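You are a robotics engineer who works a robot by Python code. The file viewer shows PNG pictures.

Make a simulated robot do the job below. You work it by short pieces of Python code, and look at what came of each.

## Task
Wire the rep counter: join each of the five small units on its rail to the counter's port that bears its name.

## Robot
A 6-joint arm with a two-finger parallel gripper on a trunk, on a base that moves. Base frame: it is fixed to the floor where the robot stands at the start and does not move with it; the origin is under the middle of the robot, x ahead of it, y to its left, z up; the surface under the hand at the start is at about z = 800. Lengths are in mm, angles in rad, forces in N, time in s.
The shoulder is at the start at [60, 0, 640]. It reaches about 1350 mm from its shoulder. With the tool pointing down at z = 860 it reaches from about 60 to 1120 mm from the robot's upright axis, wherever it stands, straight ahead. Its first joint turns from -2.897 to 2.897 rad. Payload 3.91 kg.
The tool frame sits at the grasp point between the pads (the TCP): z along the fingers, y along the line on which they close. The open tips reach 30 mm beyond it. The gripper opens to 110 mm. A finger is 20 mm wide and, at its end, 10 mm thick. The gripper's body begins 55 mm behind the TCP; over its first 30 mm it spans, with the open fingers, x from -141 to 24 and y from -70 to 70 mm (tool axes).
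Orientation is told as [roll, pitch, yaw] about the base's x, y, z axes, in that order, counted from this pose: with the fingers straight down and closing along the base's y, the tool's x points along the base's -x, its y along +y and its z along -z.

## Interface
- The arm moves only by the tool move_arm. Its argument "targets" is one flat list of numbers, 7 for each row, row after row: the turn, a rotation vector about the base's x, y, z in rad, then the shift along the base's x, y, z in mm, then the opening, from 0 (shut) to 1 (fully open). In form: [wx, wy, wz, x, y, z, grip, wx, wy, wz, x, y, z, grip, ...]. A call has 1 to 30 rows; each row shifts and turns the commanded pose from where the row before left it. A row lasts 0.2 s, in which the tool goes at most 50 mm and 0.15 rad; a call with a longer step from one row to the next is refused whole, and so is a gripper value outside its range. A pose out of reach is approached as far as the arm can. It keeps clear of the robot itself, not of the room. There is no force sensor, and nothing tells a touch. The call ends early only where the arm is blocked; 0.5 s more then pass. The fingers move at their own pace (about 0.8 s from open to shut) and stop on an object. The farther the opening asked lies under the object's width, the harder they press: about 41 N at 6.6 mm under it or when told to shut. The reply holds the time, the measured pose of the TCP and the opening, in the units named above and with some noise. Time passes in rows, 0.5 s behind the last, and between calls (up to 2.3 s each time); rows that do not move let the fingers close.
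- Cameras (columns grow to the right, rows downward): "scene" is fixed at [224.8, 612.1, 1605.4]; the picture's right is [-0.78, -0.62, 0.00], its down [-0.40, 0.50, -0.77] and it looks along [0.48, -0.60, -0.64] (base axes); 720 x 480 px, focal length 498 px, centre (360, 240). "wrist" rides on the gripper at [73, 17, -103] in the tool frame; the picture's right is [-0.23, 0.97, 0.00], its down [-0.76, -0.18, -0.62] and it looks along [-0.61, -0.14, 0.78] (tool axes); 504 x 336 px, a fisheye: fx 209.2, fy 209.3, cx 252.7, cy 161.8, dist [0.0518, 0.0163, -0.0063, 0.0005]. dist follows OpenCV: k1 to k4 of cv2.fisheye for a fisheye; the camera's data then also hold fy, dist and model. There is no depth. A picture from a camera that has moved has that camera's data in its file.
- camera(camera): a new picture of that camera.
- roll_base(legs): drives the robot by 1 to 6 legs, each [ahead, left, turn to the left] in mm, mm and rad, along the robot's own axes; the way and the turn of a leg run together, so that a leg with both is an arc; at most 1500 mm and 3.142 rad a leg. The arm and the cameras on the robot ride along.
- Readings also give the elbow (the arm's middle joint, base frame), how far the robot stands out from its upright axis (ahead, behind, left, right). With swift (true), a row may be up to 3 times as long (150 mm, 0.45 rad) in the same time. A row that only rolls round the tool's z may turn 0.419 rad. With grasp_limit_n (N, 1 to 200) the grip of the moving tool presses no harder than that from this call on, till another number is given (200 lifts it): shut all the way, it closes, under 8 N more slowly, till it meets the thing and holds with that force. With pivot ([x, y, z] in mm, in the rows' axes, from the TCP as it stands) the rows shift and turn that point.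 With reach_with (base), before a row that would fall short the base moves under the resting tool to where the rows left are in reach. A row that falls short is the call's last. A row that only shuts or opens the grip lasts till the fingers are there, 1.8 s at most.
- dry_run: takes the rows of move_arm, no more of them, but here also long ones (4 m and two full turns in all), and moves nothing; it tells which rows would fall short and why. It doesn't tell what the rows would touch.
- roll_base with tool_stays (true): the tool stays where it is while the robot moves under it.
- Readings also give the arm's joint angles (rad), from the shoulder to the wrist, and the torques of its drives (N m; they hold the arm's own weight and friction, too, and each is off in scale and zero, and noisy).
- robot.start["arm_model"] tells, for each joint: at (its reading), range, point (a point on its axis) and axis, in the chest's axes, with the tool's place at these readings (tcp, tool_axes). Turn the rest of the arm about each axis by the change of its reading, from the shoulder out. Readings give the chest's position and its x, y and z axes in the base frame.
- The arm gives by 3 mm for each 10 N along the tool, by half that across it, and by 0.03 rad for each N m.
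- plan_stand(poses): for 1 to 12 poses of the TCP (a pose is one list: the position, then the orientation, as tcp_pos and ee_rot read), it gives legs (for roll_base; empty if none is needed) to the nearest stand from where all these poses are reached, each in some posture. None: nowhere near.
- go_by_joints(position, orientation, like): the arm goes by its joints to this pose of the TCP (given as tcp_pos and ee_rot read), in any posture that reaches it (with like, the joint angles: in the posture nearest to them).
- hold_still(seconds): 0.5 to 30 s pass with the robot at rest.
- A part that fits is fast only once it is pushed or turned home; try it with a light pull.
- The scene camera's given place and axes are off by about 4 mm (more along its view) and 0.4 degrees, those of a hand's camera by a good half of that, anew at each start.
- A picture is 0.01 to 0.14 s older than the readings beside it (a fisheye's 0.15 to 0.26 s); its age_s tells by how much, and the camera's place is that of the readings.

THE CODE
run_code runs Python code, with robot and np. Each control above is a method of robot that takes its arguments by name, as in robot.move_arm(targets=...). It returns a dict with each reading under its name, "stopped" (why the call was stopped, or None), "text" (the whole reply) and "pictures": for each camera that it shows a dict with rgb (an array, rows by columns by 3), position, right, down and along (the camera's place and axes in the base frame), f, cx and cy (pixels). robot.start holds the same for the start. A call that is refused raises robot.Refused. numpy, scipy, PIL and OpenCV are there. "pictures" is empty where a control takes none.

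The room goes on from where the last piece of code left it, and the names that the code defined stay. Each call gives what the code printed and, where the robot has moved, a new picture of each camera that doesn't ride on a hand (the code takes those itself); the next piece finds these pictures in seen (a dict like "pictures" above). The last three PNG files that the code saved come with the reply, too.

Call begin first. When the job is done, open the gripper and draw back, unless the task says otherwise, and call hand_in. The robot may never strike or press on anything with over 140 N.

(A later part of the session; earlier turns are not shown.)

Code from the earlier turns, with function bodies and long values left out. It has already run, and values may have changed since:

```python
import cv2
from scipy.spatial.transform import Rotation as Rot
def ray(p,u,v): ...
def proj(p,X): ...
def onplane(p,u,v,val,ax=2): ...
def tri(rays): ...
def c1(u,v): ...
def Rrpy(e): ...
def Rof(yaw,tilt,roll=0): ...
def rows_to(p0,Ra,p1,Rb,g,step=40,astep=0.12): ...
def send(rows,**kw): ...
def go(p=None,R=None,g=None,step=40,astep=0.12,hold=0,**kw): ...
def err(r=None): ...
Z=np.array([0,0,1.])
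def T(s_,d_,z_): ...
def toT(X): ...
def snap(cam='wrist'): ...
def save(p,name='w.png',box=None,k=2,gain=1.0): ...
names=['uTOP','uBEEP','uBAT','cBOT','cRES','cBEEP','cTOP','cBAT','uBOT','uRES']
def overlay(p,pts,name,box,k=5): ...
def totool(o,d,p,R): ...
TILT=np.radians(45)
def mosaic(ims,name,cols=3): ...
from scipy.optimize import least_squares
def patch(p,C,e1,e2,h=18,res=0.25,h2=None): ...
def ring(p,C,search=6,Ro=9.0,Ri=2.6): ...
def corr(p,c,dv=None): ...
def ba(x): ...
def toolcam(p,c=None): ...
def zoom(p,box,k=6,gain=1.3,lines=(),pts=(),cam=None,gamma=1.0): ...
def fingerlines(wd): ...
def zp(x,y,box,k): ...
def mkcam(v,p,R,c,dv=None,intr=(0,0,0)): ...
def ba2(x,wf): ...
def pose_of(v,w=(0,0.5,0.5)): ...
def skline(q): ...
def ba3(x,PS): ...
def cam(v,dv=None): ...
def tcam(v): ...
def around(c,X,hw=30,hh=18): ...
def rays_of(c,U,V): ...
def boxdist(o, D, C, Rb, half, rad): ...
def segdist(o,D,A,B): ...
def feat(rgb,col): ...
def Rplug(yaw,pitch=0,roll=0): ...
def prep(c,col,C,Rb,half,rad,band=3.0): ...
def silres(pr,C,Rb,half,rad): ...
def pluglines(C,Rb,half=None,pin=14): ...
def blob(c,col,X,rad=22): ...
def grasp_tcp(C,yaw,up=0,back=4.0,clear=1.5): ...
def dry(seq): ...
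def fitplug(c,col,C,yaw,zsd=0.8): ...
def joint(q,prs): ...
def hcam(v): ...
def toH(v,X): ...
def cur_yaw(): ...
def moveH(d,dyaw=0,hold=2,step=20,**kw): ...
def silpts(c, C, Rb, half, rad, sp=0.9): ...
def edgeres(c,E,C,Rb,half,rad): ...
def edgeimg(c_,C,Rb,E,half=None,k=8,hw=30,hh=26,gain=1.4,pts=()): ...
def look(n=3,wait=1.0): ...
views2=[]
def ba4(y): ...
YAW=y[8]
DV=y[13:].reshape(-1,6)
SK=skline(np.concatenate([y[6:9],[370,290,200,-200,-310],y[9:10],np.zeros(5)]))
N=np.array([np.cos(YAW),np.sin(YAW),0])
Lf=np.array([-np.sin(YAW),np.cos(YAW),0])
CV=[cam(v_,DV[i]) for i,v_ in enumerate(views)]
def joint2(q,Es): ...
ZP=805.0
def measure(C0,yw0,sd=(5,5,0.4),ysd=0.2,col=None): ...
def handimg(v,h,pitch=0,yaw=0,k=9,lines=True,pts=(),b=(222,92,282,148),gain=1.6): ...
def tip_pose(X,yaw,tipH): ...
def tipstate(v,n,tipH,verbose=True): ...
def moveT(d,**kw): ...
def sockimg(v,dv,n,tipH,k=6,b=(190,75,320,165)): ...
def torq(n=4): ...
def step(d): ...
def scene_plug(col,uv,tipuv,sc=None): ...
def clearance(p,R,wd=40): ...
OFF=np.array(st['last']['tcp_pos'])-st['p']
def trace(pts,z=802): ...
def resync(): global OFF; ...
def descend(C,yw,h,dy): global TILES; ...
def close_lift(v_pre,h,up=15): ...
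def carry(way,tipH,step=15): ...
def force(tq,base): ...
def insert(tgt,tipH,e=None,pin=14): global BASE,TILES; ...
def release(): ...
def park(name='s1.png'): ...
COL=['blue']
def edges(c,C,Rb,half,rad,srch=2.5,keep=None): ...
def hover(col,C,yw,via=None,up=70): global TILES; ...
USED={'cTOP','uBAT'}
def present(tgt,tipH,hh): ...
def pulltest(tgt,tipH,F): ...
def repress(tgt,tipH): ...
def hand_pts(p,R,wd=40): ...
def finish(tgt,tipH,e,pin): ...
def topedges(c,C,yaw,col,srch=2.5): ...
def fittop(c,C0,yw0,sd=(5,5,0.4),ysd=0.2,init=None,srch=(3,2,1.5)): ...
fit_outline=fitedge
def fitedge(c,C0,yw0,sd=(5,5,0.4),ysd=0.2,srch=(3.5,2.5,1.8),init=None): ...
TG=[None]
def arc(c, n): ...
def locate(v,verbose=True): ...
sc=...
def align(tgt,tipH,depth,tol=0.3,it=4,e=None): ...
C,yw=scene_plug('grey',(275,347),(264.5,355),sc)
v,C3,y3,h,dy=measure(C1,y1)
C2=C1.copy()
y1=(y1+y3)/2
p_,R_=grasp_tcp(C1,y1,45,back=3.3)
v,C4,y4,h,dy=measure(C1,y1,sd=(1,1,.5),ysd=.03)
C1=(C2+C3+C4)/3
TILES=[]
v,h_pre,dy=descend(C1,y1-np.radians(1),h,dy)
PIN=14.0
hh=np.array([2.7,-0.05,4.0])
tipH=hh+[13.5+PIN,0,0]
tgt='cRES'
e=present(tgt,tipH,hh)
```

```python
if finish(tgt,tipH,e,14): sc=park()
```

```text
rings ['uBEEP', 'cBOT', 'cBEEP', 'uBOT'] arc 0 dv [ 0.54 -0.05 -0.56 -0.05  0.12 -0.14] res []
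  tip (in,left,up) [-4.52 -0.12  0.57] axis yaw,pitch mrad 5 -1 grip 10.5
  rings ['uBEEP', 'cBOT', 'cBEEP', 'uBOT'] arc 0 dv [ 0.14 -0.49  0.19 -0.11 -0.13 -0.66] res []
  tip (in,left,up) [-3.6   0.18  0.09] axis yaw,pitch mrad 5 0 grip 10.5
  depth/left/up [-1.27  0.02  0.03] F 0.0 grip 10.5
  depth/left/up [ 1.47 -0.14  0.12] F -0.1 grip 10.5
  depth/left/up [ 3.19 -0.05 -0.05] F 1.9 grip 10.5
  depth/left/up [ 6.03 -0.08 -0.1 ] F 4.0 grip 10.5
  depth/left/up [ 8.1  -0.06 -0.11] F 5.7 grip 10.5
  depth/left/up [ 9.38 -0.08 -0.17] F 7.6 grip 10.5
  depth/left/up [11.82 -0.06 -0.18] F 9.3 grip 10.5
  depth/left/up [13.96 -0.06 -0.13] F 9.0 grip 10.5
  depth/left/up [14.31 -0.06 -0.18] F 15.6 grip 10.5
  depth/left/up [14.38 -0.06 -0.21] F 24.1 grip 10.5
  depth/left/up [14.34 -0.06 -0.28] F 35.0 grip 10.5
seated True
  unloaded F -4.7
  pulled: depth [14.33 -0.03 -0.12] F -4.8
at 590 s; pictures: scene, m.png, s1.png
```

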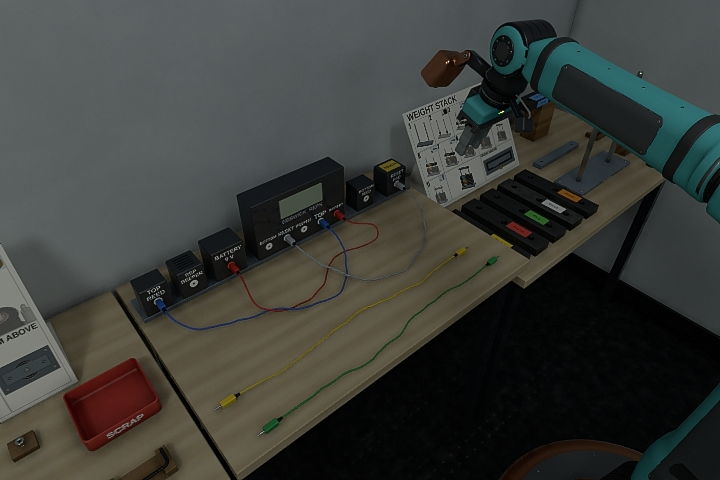

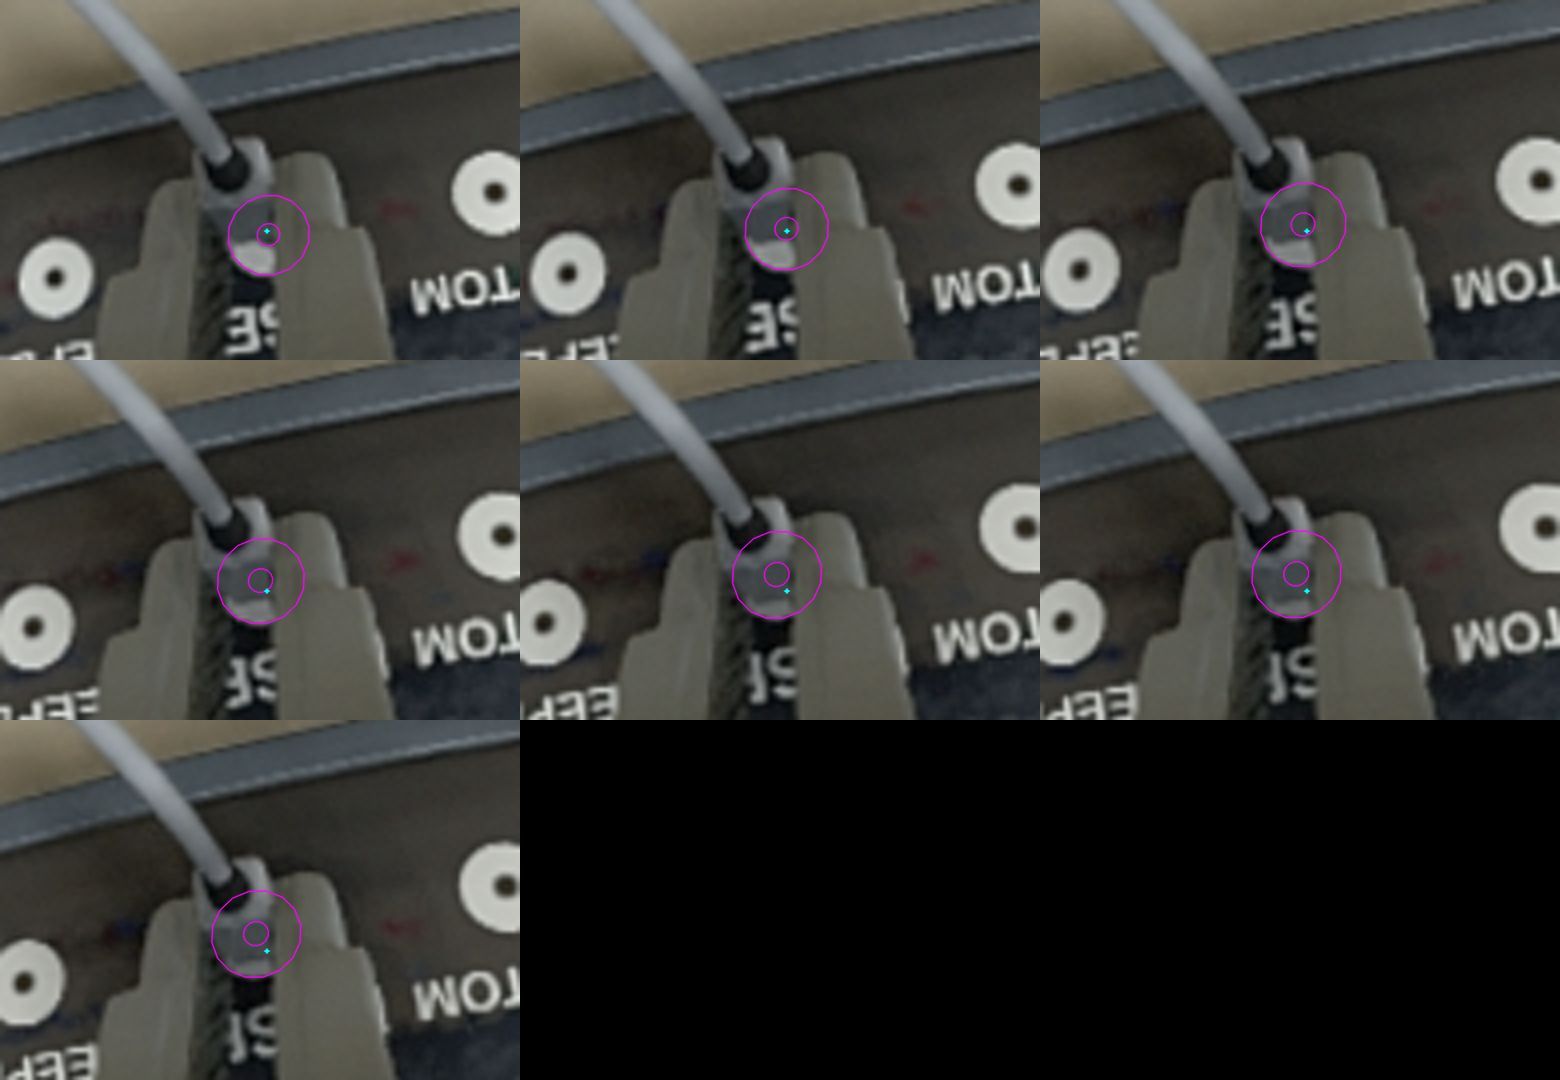

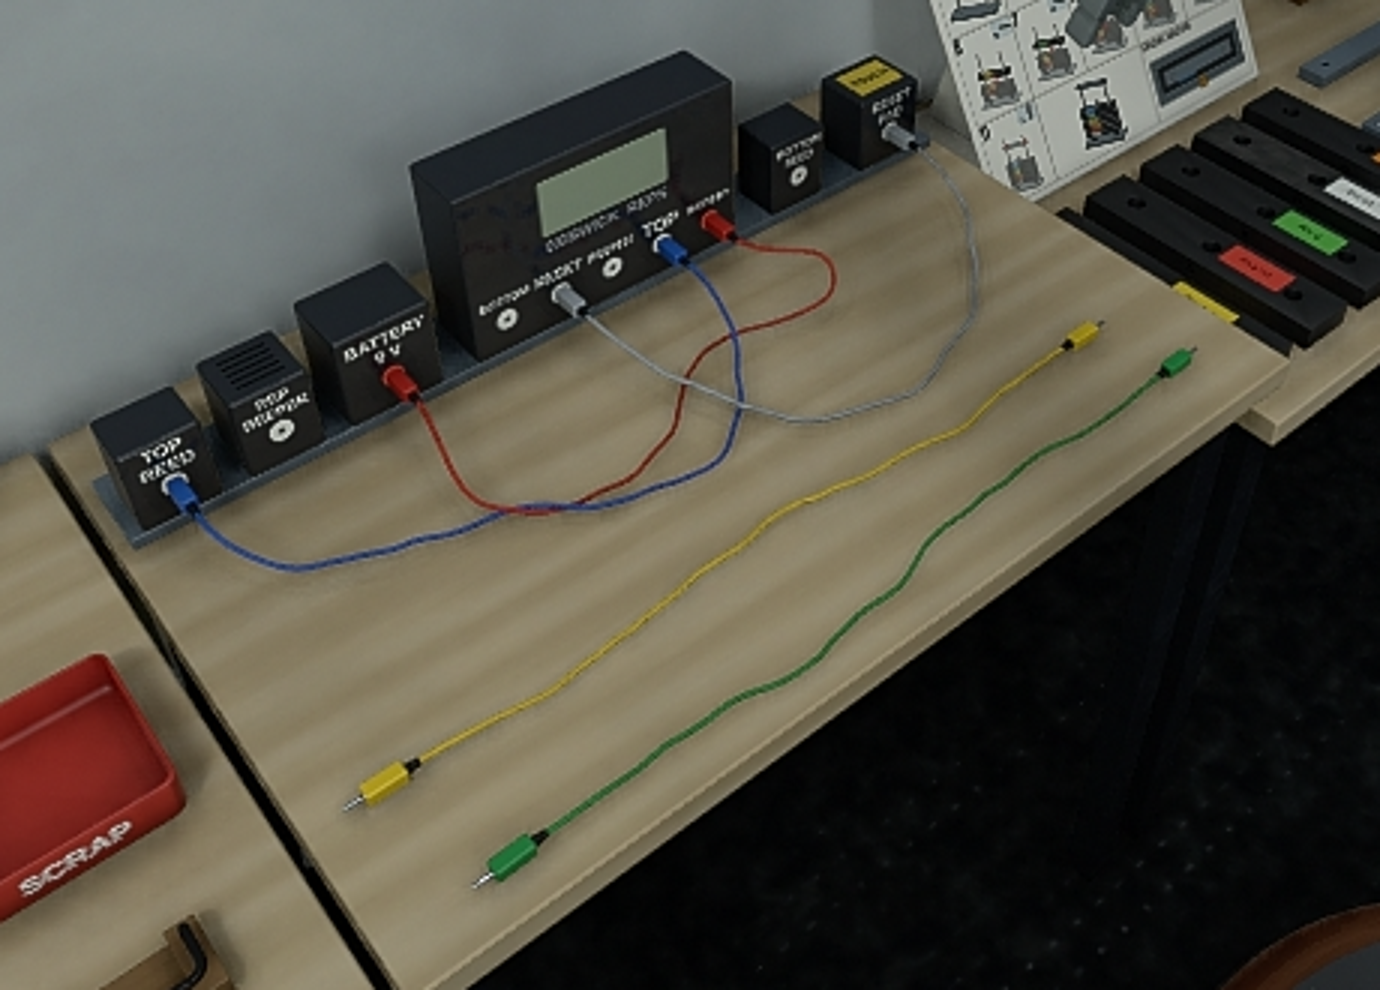

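```python
LAB={}; tiles=[]
refv={'uTOP':8,'uBEEP':7,'uBAT':7,'cBOT':6,'cRES':5,'cBEEP':5,'cTOP':5,'cBAT':2,'uBOT':2,'uRES':1}
for n in names:
    best=None
    for i,c_ in enumerate(CV):
        X=SK[n]+Z*18.5; u=proj(c_,X); dd=X-c_['position']; dist=np.linalg.norm(dd); cosv=dd@N/dist
        cor=np.array([proj(c_,X+Lf*a+Z*b) for a in(-18,18) for b in(-7,7)])
        # keep clear of the open fingers and the hand's body in the picture
        bad=any((( 118<p_[0]<196 and p_[1]>128+(175-p_[0])*1.2*(p_[0]<175)) or (322<p_[0]<410 and p_[1]>96+(p_[0]-340)*0.9*(p_[0]>340)) or p_[1]>205-(p_[0]-120)*0.16) for p_ in np.vstack([cor,[u]]))
        if not bad and 30<u[0]<470 and cosv>0.6:
            sc_=cosv/dist
            if best is None or sc_>best[0]: best=(sc_,i)
    im,_,_=patch(CV[best[1]],SK[n]+Z*18.5,-Lf,-Z,h=16,h2=6.5,res=0.25); LAB[n]=im[...,1].copy(); tiles.append(im*1.4); print(n,best[1],end='; ')
mosaic(tiles,'m2.png',5)
def label(c,n):
    X=SK[n]+Z*18.5; im,A,B=patch(c,X,-Lf,-Z,h=19,h2=9.5,res=0.25)
    cc=cv2.matchTemplate(im[...,1].copy(),LAB[n],cv2.TM_CCOEFF_NORMED); j,i=np.unravel_index(cc.argmax(),cc.shape)
    if not(0<i<cc.shape[1]-1 and 0<j<cc.shape[0]-1): return None,0
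    sub=lambda a,b,c_:0.5*(a-c_)/(a-2*b+c_)
    dx=(i+sub(*cc[j,i-1:i+2])-12)*.25; dy_=(j+sub(*cc[j-1:j+2,i])-12)*.25
    return proj(c,X-Lf*dx-Z*dy_),cc.max()
def locate(v,verbose=True):
    c=cam(v); ob=[]
    for n in names:
        u=proj(c,SK[n]); dd=SK[n]-c['position']; cosv=dd@N/np.linalg.norm(dd)
        if not(25<u[0]<480 and 10<u[1]<195 and cosv>0.45): continue
        if n not in USED:
            q_=ring(c,SK[n],search=3)
            if q_['cc']>0.88 and q_['rms']<0.07 and abs(q_['Ro']-9.1)<0.5: ob.append((n,SK[n],q_['uv'],0.08))
        if cosv>0.55:
            uv,cc=label(c,n)
            if cc>0.88: ob.append(('L'+n,SK[n]+Z*18.5,uv,0.13))
    A=arc(c,TG[0]) if TG[0] and len(ob)<3 else []
    def f(dv):
        c_=cam(v,dv)
        return np.concatenate([(proj(c_,X)-uv)/sd for n,X,uv,sd in ob]+[[(proj(c_,X)-uv)@m/0.35 for X,uv,m in A]]+[dv[:3]/0.6,dv[3:]/2.0])
    o=least_squares(f,np.zeros(6),loss='soft_l1'); dv=o.x
    if verbose: print('  marks',[(n,round(float(np.abs(proj(cam(v,dv),X)-uv).max()),2)) for n,X,uv,sd in ob],'arc',len(A),'dv',dv)
    p,R=pose_of(v); return p+dv[:3],Rot.from_rotvec(dv[3:]/1000).as_matrix()@R,dv
TG[0]=None; print()
for i in(1,5,8): locate(views2[i]); print(DV[i])
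C,yw=scene_plug('yellow',(228,400.5),(215,409),sc)
go(T(150,290,1020),Rof(YAW+0.5,TILT))
v,C1,y1,h,dy=hover('yellow',C,yw)
```

```text
uTOP 8; uBEEP 6; uBAT 7; cBOT 6; cRES 5; cBEEP 5; cTOP 4; cBAT 2; uBOT 3; uRES 1; 
  marks [('cBEEP', 0.01), ('LcBEEP', 0.03), ('LcTOP', 0.04), ('LcBAT', 0.02), ('uBOT', 0.02), ('LuRES', 0.01)] arc 0 dv [-0.22 -0.11  0.52  0.17 -0.33  0.62]
[-0.24 -0.11  0.52  0.21 -0.23  0.63]
  marks [('LuBAT', 0.02), ('LcRES', 0.03), ('cBEEP', 0.02), ('LcBEEP', 0.02), ('LcTOP', 0.02), ('uBOT', 0.01)] arc 0 dv [-0.02  0.   -0.42 -0.51  0.31  0.2 ]
[-0.01 -0.02 -0.42 -0.62  0.29  0.26]
  marks [('LuTOP', 0.01), ('uBEEP', 0.04), ('LuBEEP', 0.05), ('LuBAT', 0.04), ('cBOT', 0.03), ('cBEEP', 0.03)] arc 0 dv [ 0.02 -0.2   0.38  0.13 -0.34 -0.69]
[-0.03 -0.22  0.41  0.34 -0.25 -0.33]
yellow [719.97 364.23 805.  ] [365.79 277.21 805.  ] yaw 88.62176175416144
every row is in reach
plug [720.97 364.85 804.97] inH [  5.59   0.57 -65.62] dyaw -0.4 res 0.16 apex z 870.6
[366.6  276.35 804.97] 88.17320467372375
at 598 s; pictures: scene, m2.png, w.png, m.png
```

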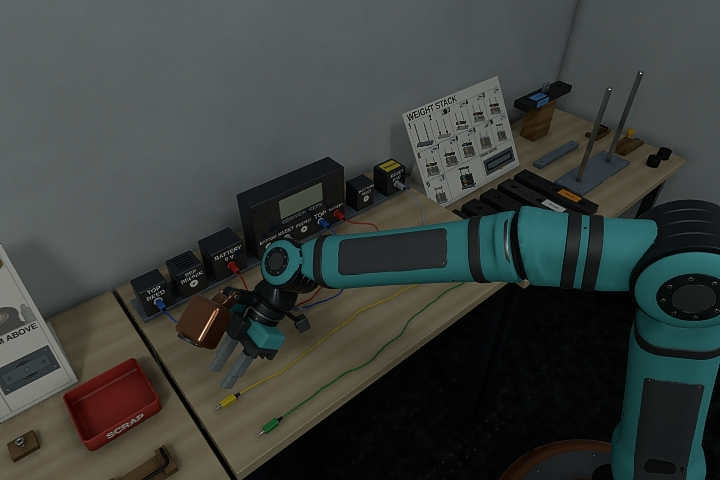

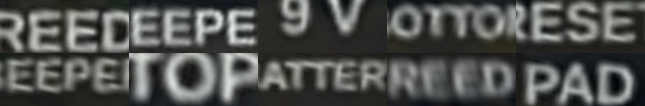

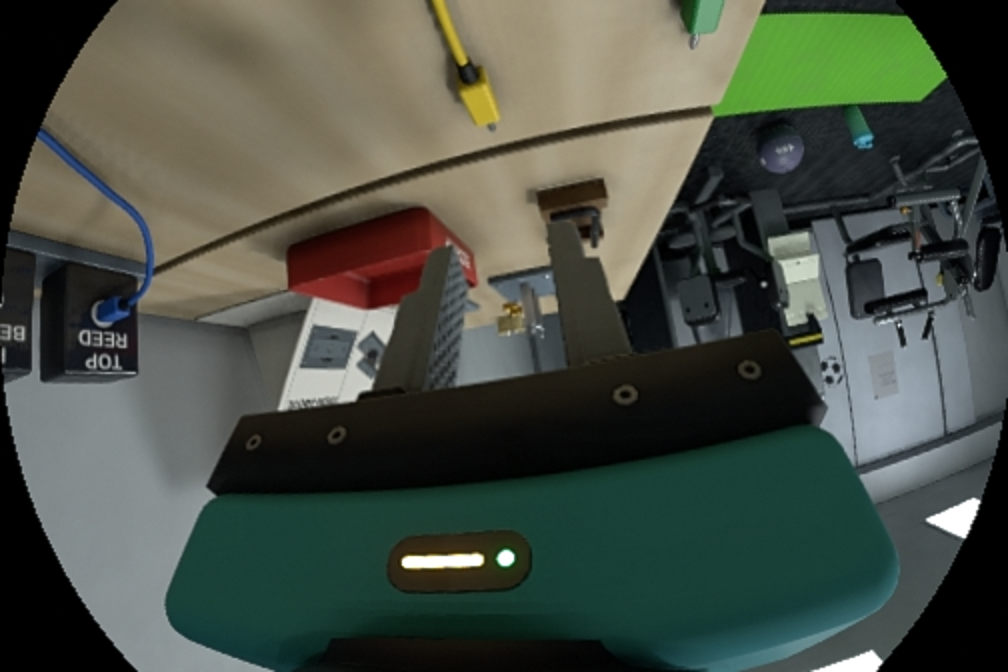

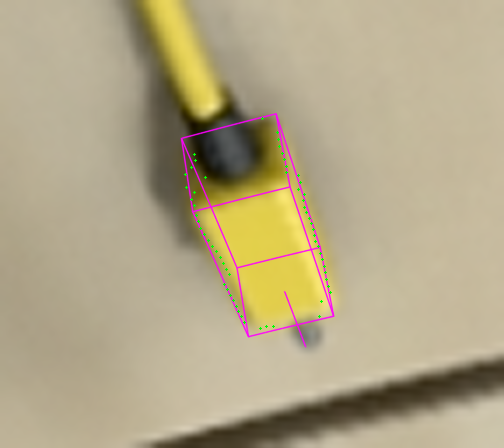

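```python
TILES=[]; v,h_pre,dy=descend(C1,y1,h,dy); mosaic(TILES,'m.png',3)
v_cl,v_up=close_lift(v,h_pre,up=30)
```

```text
plug [720.11 365.63 805.54] inH [ 4.43 -1.37 -0.07] dyaw 1.9 res 0.52 apex z 805.6
plug [720.26 365.65 805.61] inH [2.98 0.37 3.45] dyaw 2.0 res 0.39 apex z 802.2
t 608 pos [717.3 350.4 859.6] err [-5.49 -0.01  1.42] rot err(mrad) [ 1.07 -2.43 -2.63] grip 10.5
at 608 s; pictures: scene, m.png, m2.png
```

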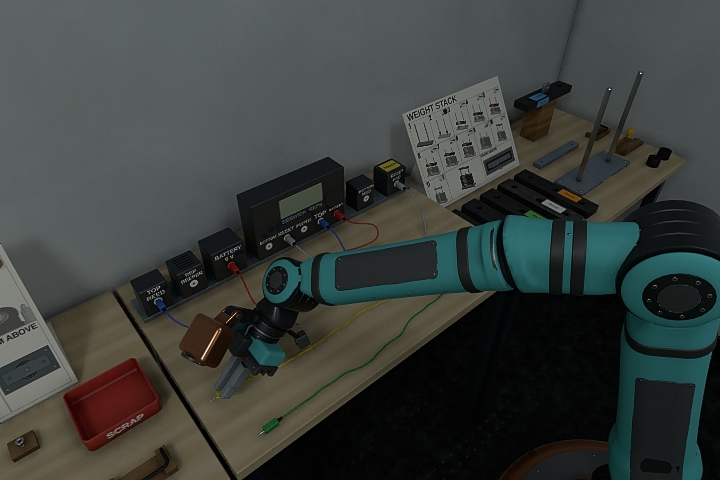

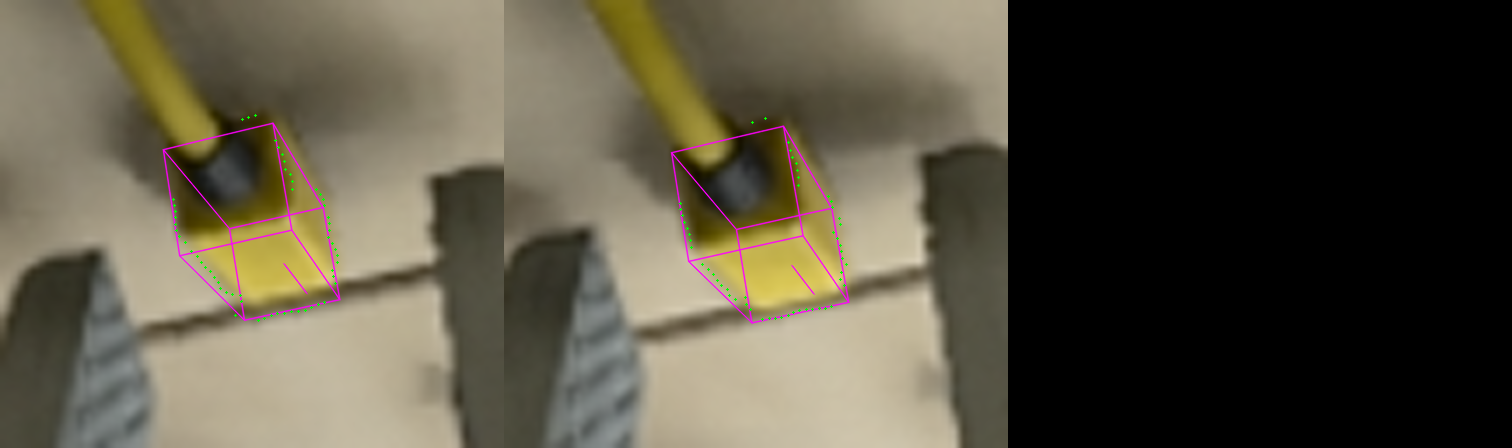

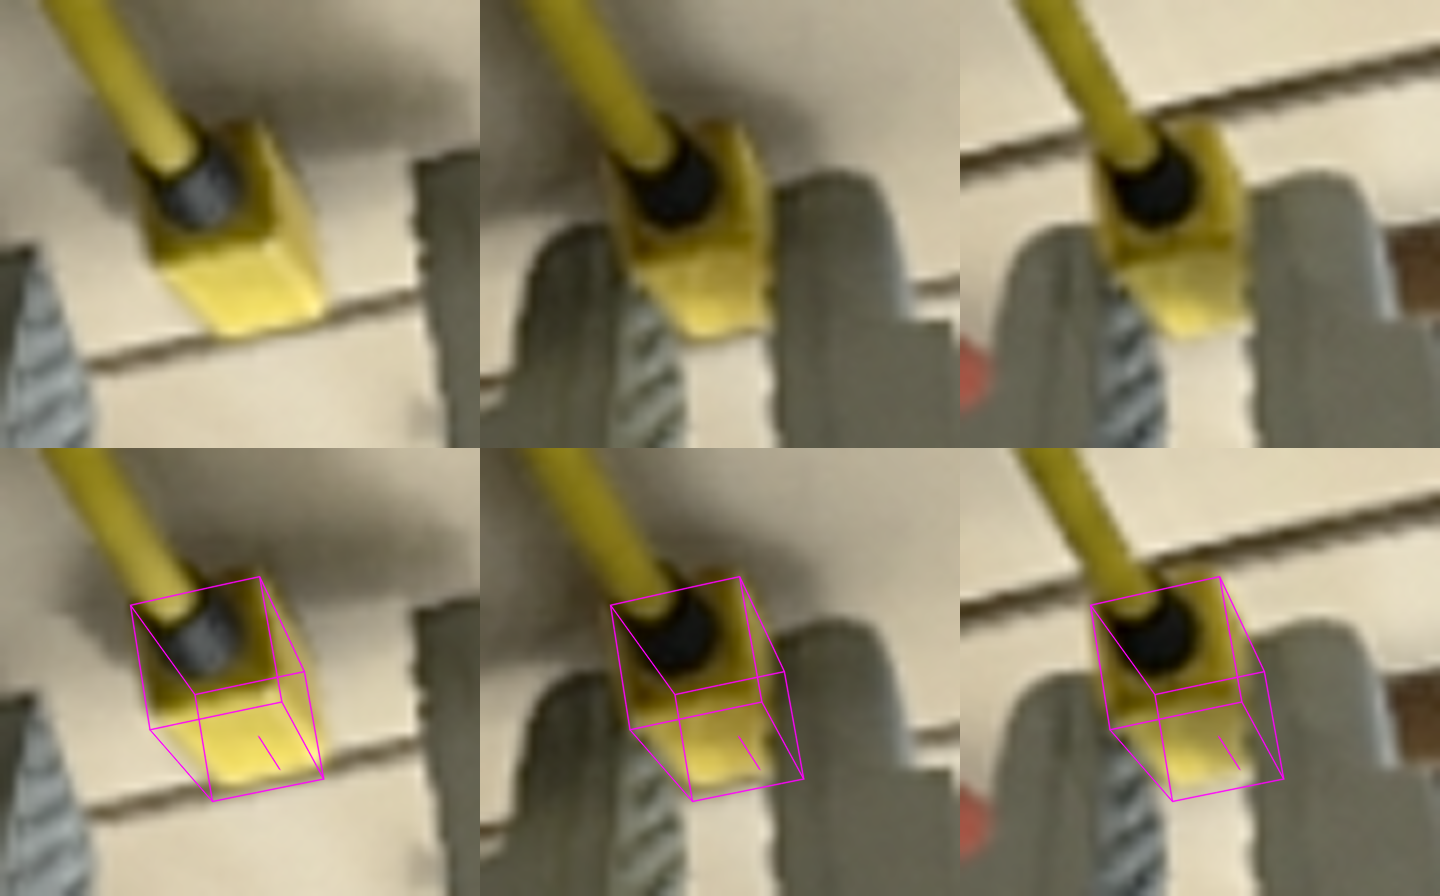

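```python
def fitedge(c,C0,yw0,sd=(5,5,0.4),ysd=0.2,srch=(3.5,2.5,1.8),init=None):
    if COL[0] in('grey','yellow','green'): return fittop(c,np.array(C0),yw0,sd,ysd,init)
    return fit_outline(c,C0,yw0,sd,ysd,srch,init)
moveH([0,0,-30],step=8,hold=0); robot.hold_still(seconds=0.7); go(g=0.13); go(g=0.3); moveH([0,0,55],hold=0)
TILES=[]; v,C2,y2,h,dy=measure(C1,y1); print(np.degrees(y2-YAW))
p_,R_=grasp_tcp(C2,y2-np.radians(40),65,back=3.3); go(p_-OFF,R_,step=20); v,C3,y3,h,dy=measure(C2,y2); print(np.degrees(y3-YAW))
C1=(C2+C3)/2; y1=(y2+y3)/2; C1[2]=ZP
p_,R_=grasp_tcp(C1,y1,35,back=3.3); go(p_-OFF,R_,step=20); v,C4,y4,h,dy=measure(C1,y1,sd=(1,1,.5),ysd=.03)
v,h_pre,dy=descend(C1,y1,h,dy); mosaic(TILES,'m.png',3)
v_cl,v_up=close_lift(v,h_pre,up=30)
```

```text
plug [719.24 365.09 805.11] inH [  0.6   -0.69 -52.12] dyaw 3.1 res 0.47 apex z 857.2
91.32069048074554
plug [719.65 364.52 805.21] inH [  3.09  -1.97 -58.64] dyaw 37.9 res 0.30 apex z 863.8
89.22768254690551
plug [720.07 364.56 805.28] inH [  3.03  -0.57 -29.17] dyaw -0.8 res 0.74 apex z 834.4
plug [719.19 364.54 804.91] inH [ 2.96  0.14 -1.21] dyaw 0.3 res 0.34 apex z 806.1
plug [719.74 364.36 804.91] inH [3.57 0.17 4.25] dyaw 0.3 res 0.36 apex z 800.7
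t 628 pos [716.2 347.9 859.9] err [-5.68 -0.02  1.71] rot err(mrad) [-4.15  1.62 -0.14] grip 10.8
at 628 s; pictures: scene, m.png, m2.png
```

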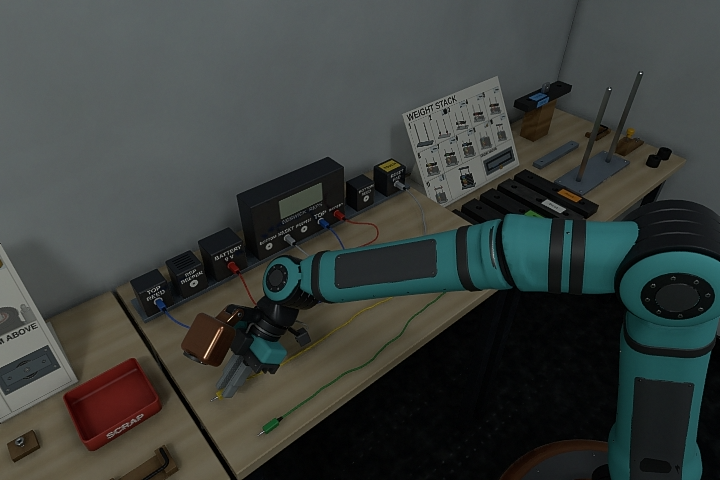

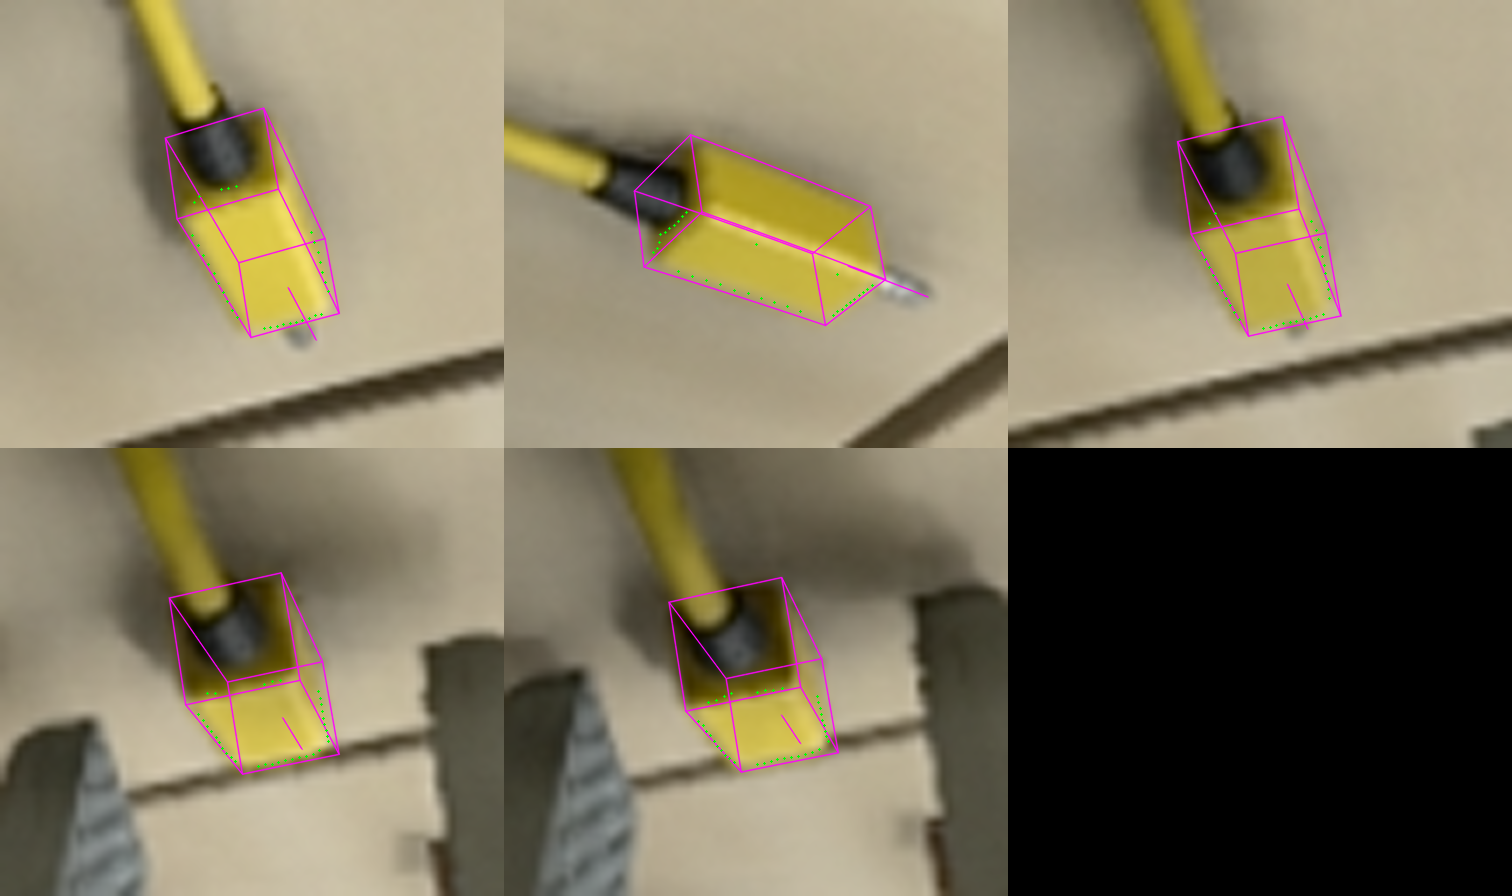

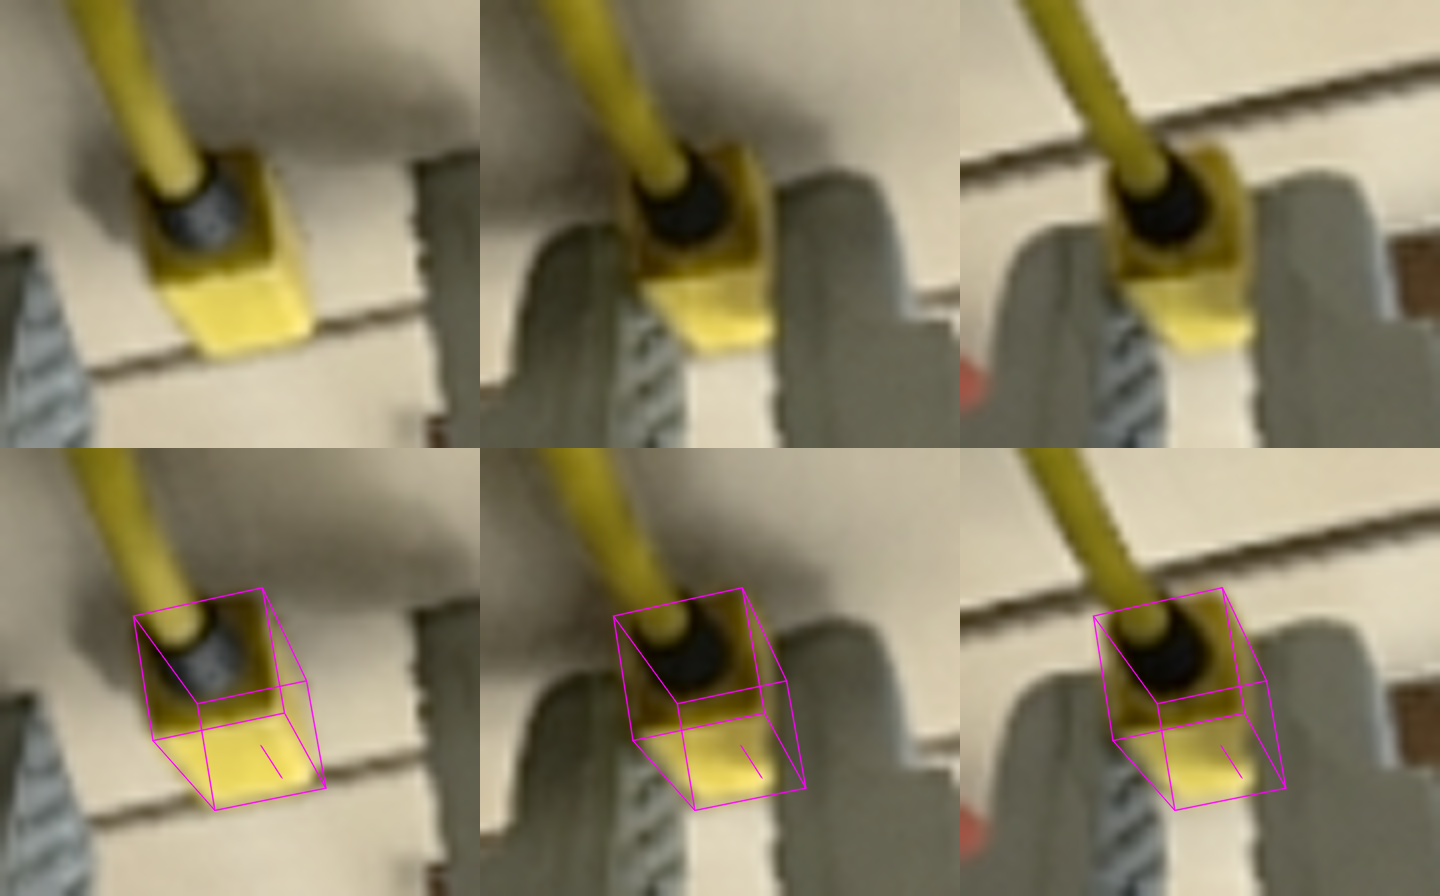

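```python
PIN=14.0; hh=np.array([3.5,-0.05,3.85]); tipH=hh+[13.5+PIN,0,0]; tgt='uBEEP'
carry([(365,262,862,65),(335,200,878,35),(298,120,872,10),(290,68,850,0)],tipH)
TG[0]=tgt; e=present(tgt,tipH,hh)
```

```text
t 637 pos [913.8 246.7 866.7] err [-4.88 -0.96 -0.14] rot err(mrad) [-4.28  0.26 -0.84] grip 10.8
  marks [('LuTOP', 0.01), ('LuBAT', 0.03), ('cBOT', 0.01), ('LcBOT', 0.03)] arc 0 dv [-0.08 -0.14  0.5  -0.24 -0.21  0.13]
  tip (in,left,up) [-18.99   0.12  -0.81] axis yaw,pitch mrad 1 0 grip 10.8
at 637 s; pictures: scene, w.png, m.png
```

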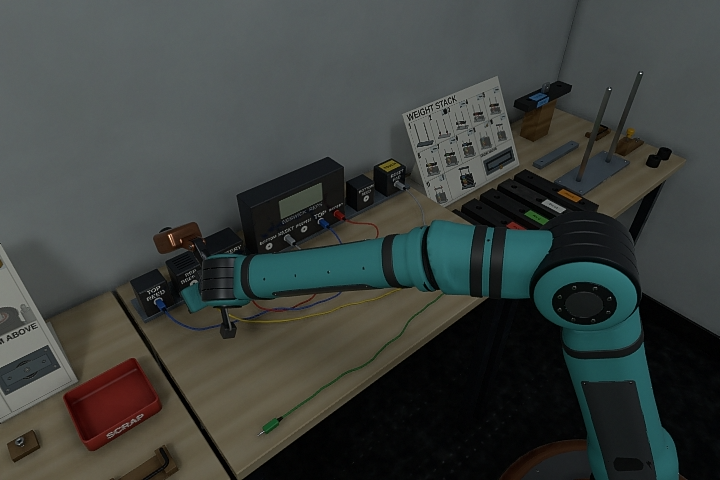

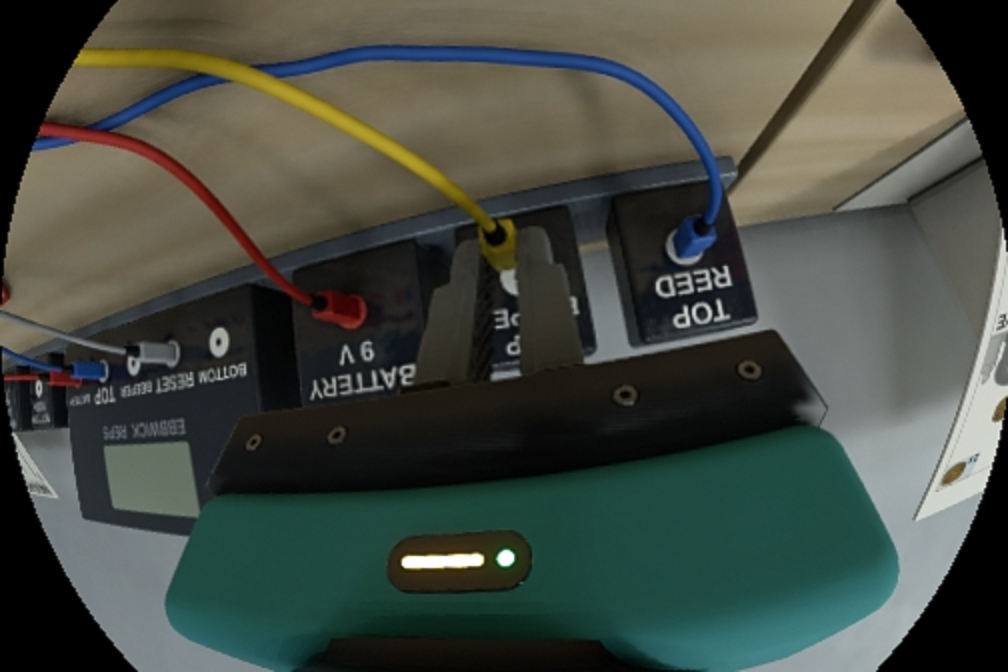

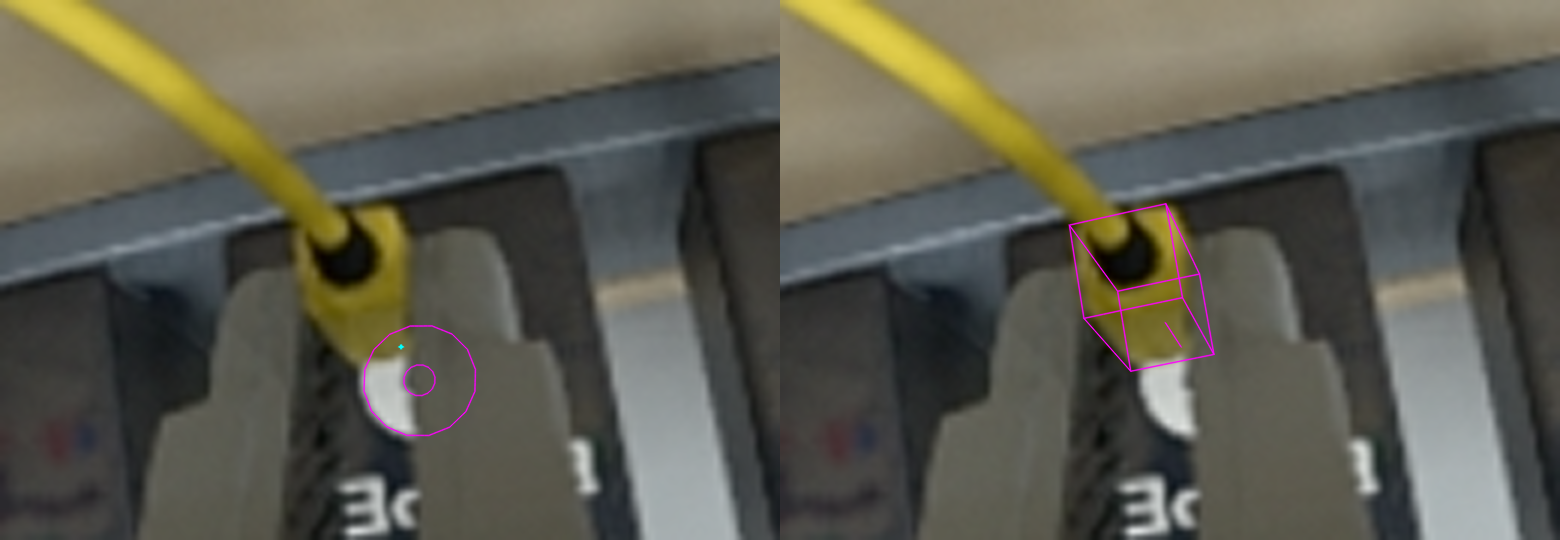

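```python
if finish(tgt,tipH,e,14): sc=park()
```

```text
marks [('LuTOP', 0.02), ('LuBAT', 0.04), ('cBOT', 0.02), ('LcBOT', 0.09)] arc 0 dv [-0.22 -0.44  0.64  0.64 -0.22 -0.1 ]
  tip (in,left,up) [-3.96  0.5   0.03] axis yaw,pitch mrad 1 1 grip 10.8
  marks [('LuTOP', 0.03), ('LuBAT', 0.04), ('cBOT', 0.02), ('LcBOT', 0.08)] arc 0 dv [-0.22 -0.48  0.64  0.64 -0.23 -0.11]
  tip (in,left,up) [-3.97  0.51  0.04] axis yaw,pitch mrad 1 1 grip 10.8
  marks [('LuTOP', 0.03), ('LuBAT', 0.04), ('cBOT', 0.03), ('LcBOT', 0.07)] arc 0 dv [-0.19 -0.01  0.35  0.5  -0.09 -0.25]
  tip (in,left,up) [-3.19  0.1  -0.66] axis yaw,pitch mrad 1 1 grip 10.8
  marks [('LuTOP', 0.02), ('LuBAT', 0.02), ('cBOT', 0.01), ('LcBOT', 0.05)] arc 0 dv [ 0.34 -0.43  0.43  0.57 -0.31 -0.14]
  tip (in,left,up) [-3.77 -0.43  0.64] axis yaw,pitch mrad 1 0 grip 10.8
  depth/left/up [-2.14 -1.48  0.92] F -0.1 grip 10.8
  depth/left/up [ 0.27 -0.2   0.58] F -3.1 grip 10.8
  depth/left/up [ 2.06 -0.2   0.58] F -2.8 grip 10.8
  depth/left/up [ 3.95 -0.25  0.64] F -2.6 grip 10.8
  depth/left/up [ 5.9  -0.17  0.62] F 0.6 grip 10.8
  depth/left/up [ 7.34 -0.12  0.63] F 5.5 grip 10.8
  depth/left/up [ 9.99 -0.14  0.62] F 2.3 grip 10.8
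  depth/left/up [12.05 -0.13  0.61] F 4.9 grip 10.8
  depth/left/up [12.03 -0.12  0.61] F 8.8 grip 10.8
  depth/left/up [12.08 -0.09  0.56] F 12.9 grip 10.8
  depth/left/up [12.13 -0.08  0.52] F 21.0 grip 10.8
  depth/left/up [12.07 -0.06  0.47] F 30.0 grip 10.8
seated True
  unloaded F 1.7
  pulled: depth [12.08 -0.08  0.61] F -1.7
at 691 s; pictures: scene, m.png, s1.png
```

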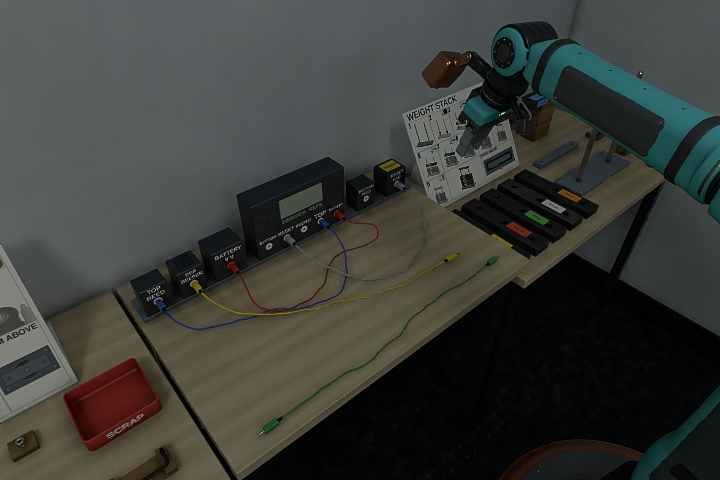

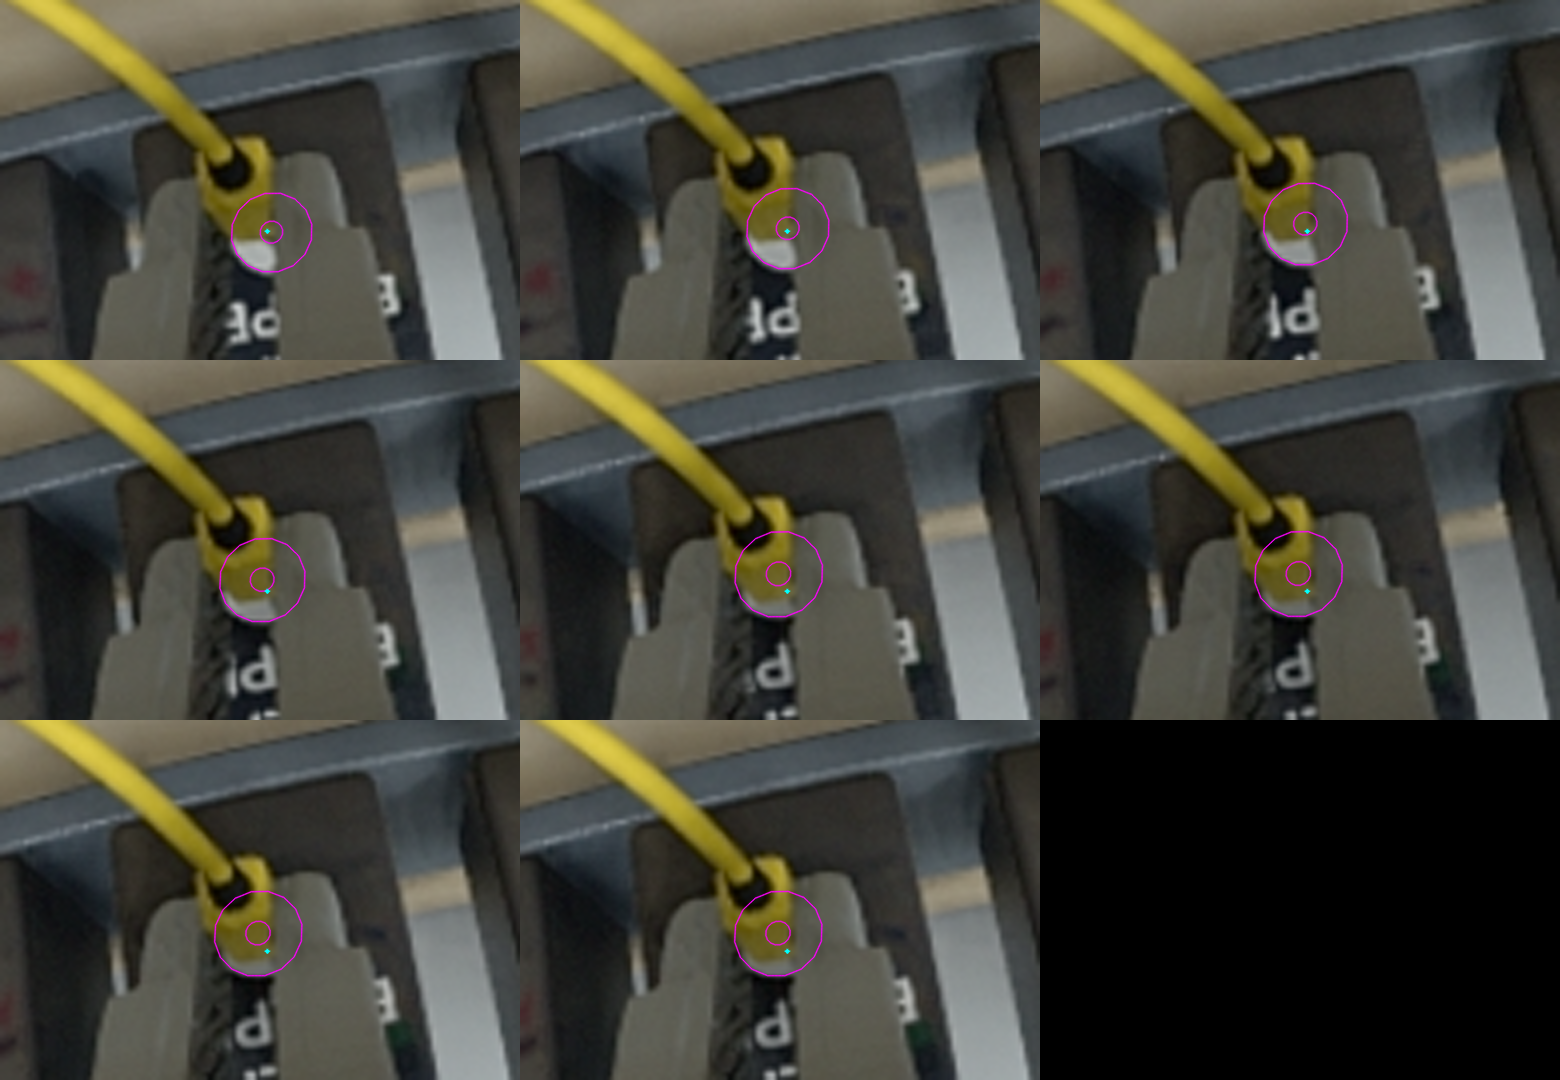

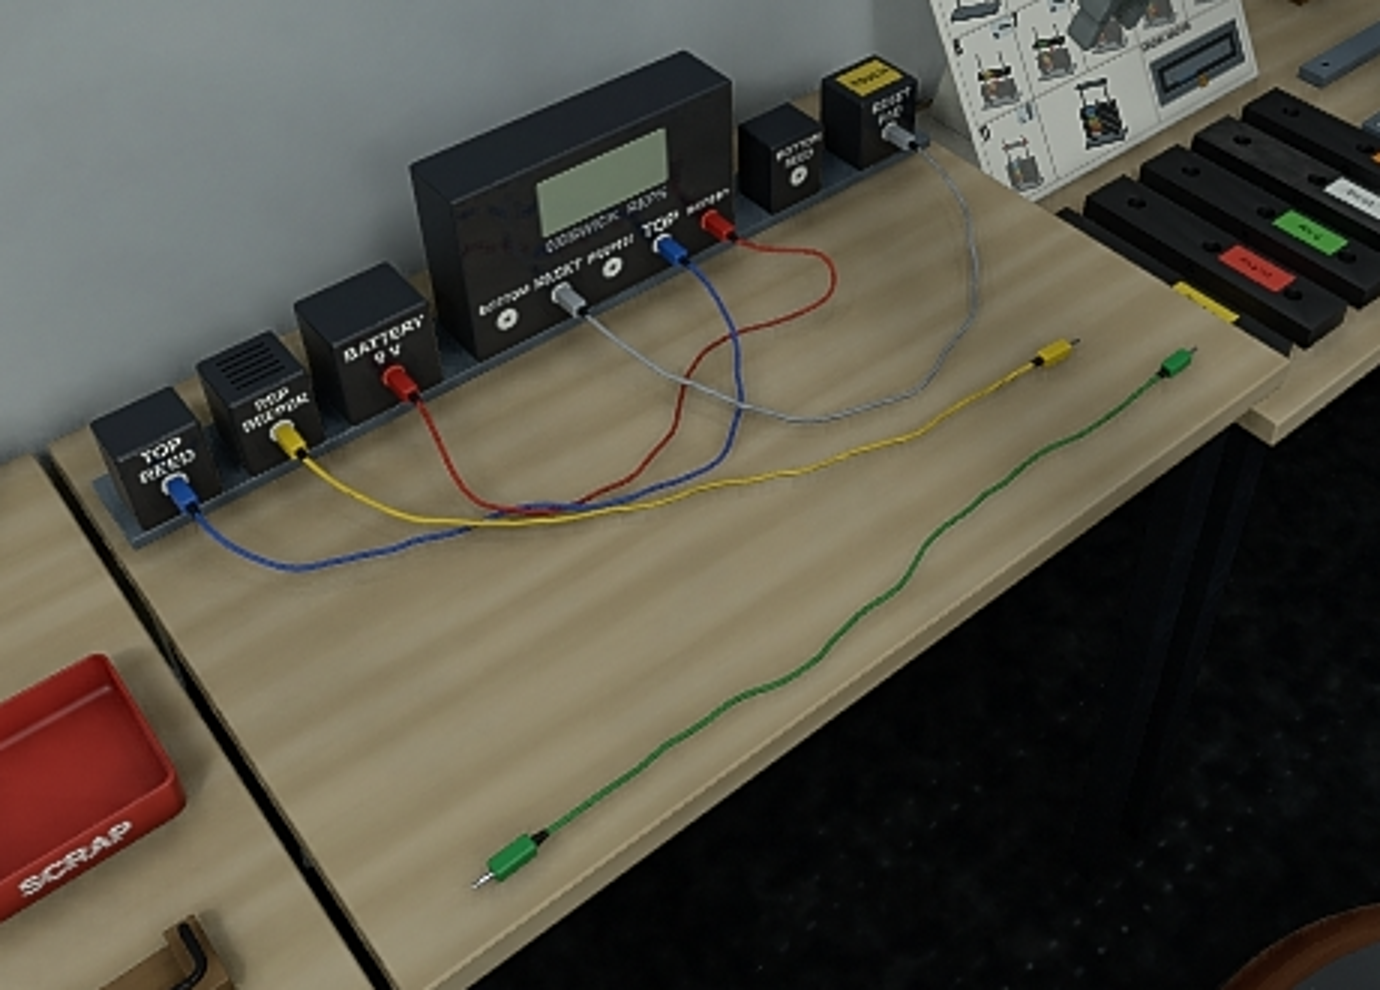

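```python
def survey(col,C,yw,side):
    global TILES
    v,C2,y2,h,dy=hover(col,C,yw)
    p_,R_=grasp_tcp(C2,y2+side*np.radians(45),70,back=3.3); go(p_-OFF,R_,step=20); v,C3,y3,h,dy=measure(C2,y2); print(np.degrees(y3-YAW))
    C1=(C2+C3)/2; y1=(y2+y3)/2; C1[2]=ZP
    p_,R_=grasp_tcp(C1,y1,45,back=3.3); go(p_-OFF,R_,step=20); v,C4,y4,h,dy=measure(C1,y1,sd=(1,1,.5),ysd=.03); print(np.degrees(y4-YAW))
    mosaic(TILES[:],'m.png',3); return C1,y1,h,dy
C,yw=scene_plug('yellow',(451,257),(459,253.5),sc)
C1,y1,h,dy=survey('yellow',C,yw,+1)
```

```text
yellow [ 602.17 -222.48  805.  ] [-232.62  274.66  805.  ] yaw -94.89528073756794
every row is in reach
plug [ 600.82 -224.    805.11] inH [  6.37   0.46 -64.47] dyaw -0.2 res 0.41 apex z 869.6
[-234.38  275.67  805.11] -95.12623953924349
plug [ 600.35 -222.44  805.19] inH [  2.57  -0.03 -64.95] dyaw -42.3 res 0.52 apex z 870.1
-92.45417118479301
plug [ 600.76 -223.96  805.5 ] inH [  4.22   1.06 -40.44] dyaw -0.4 res 0.40 apex z 845.9
-94.19281465255004
at 703 s; pictures: scene, w.png, m.png
```

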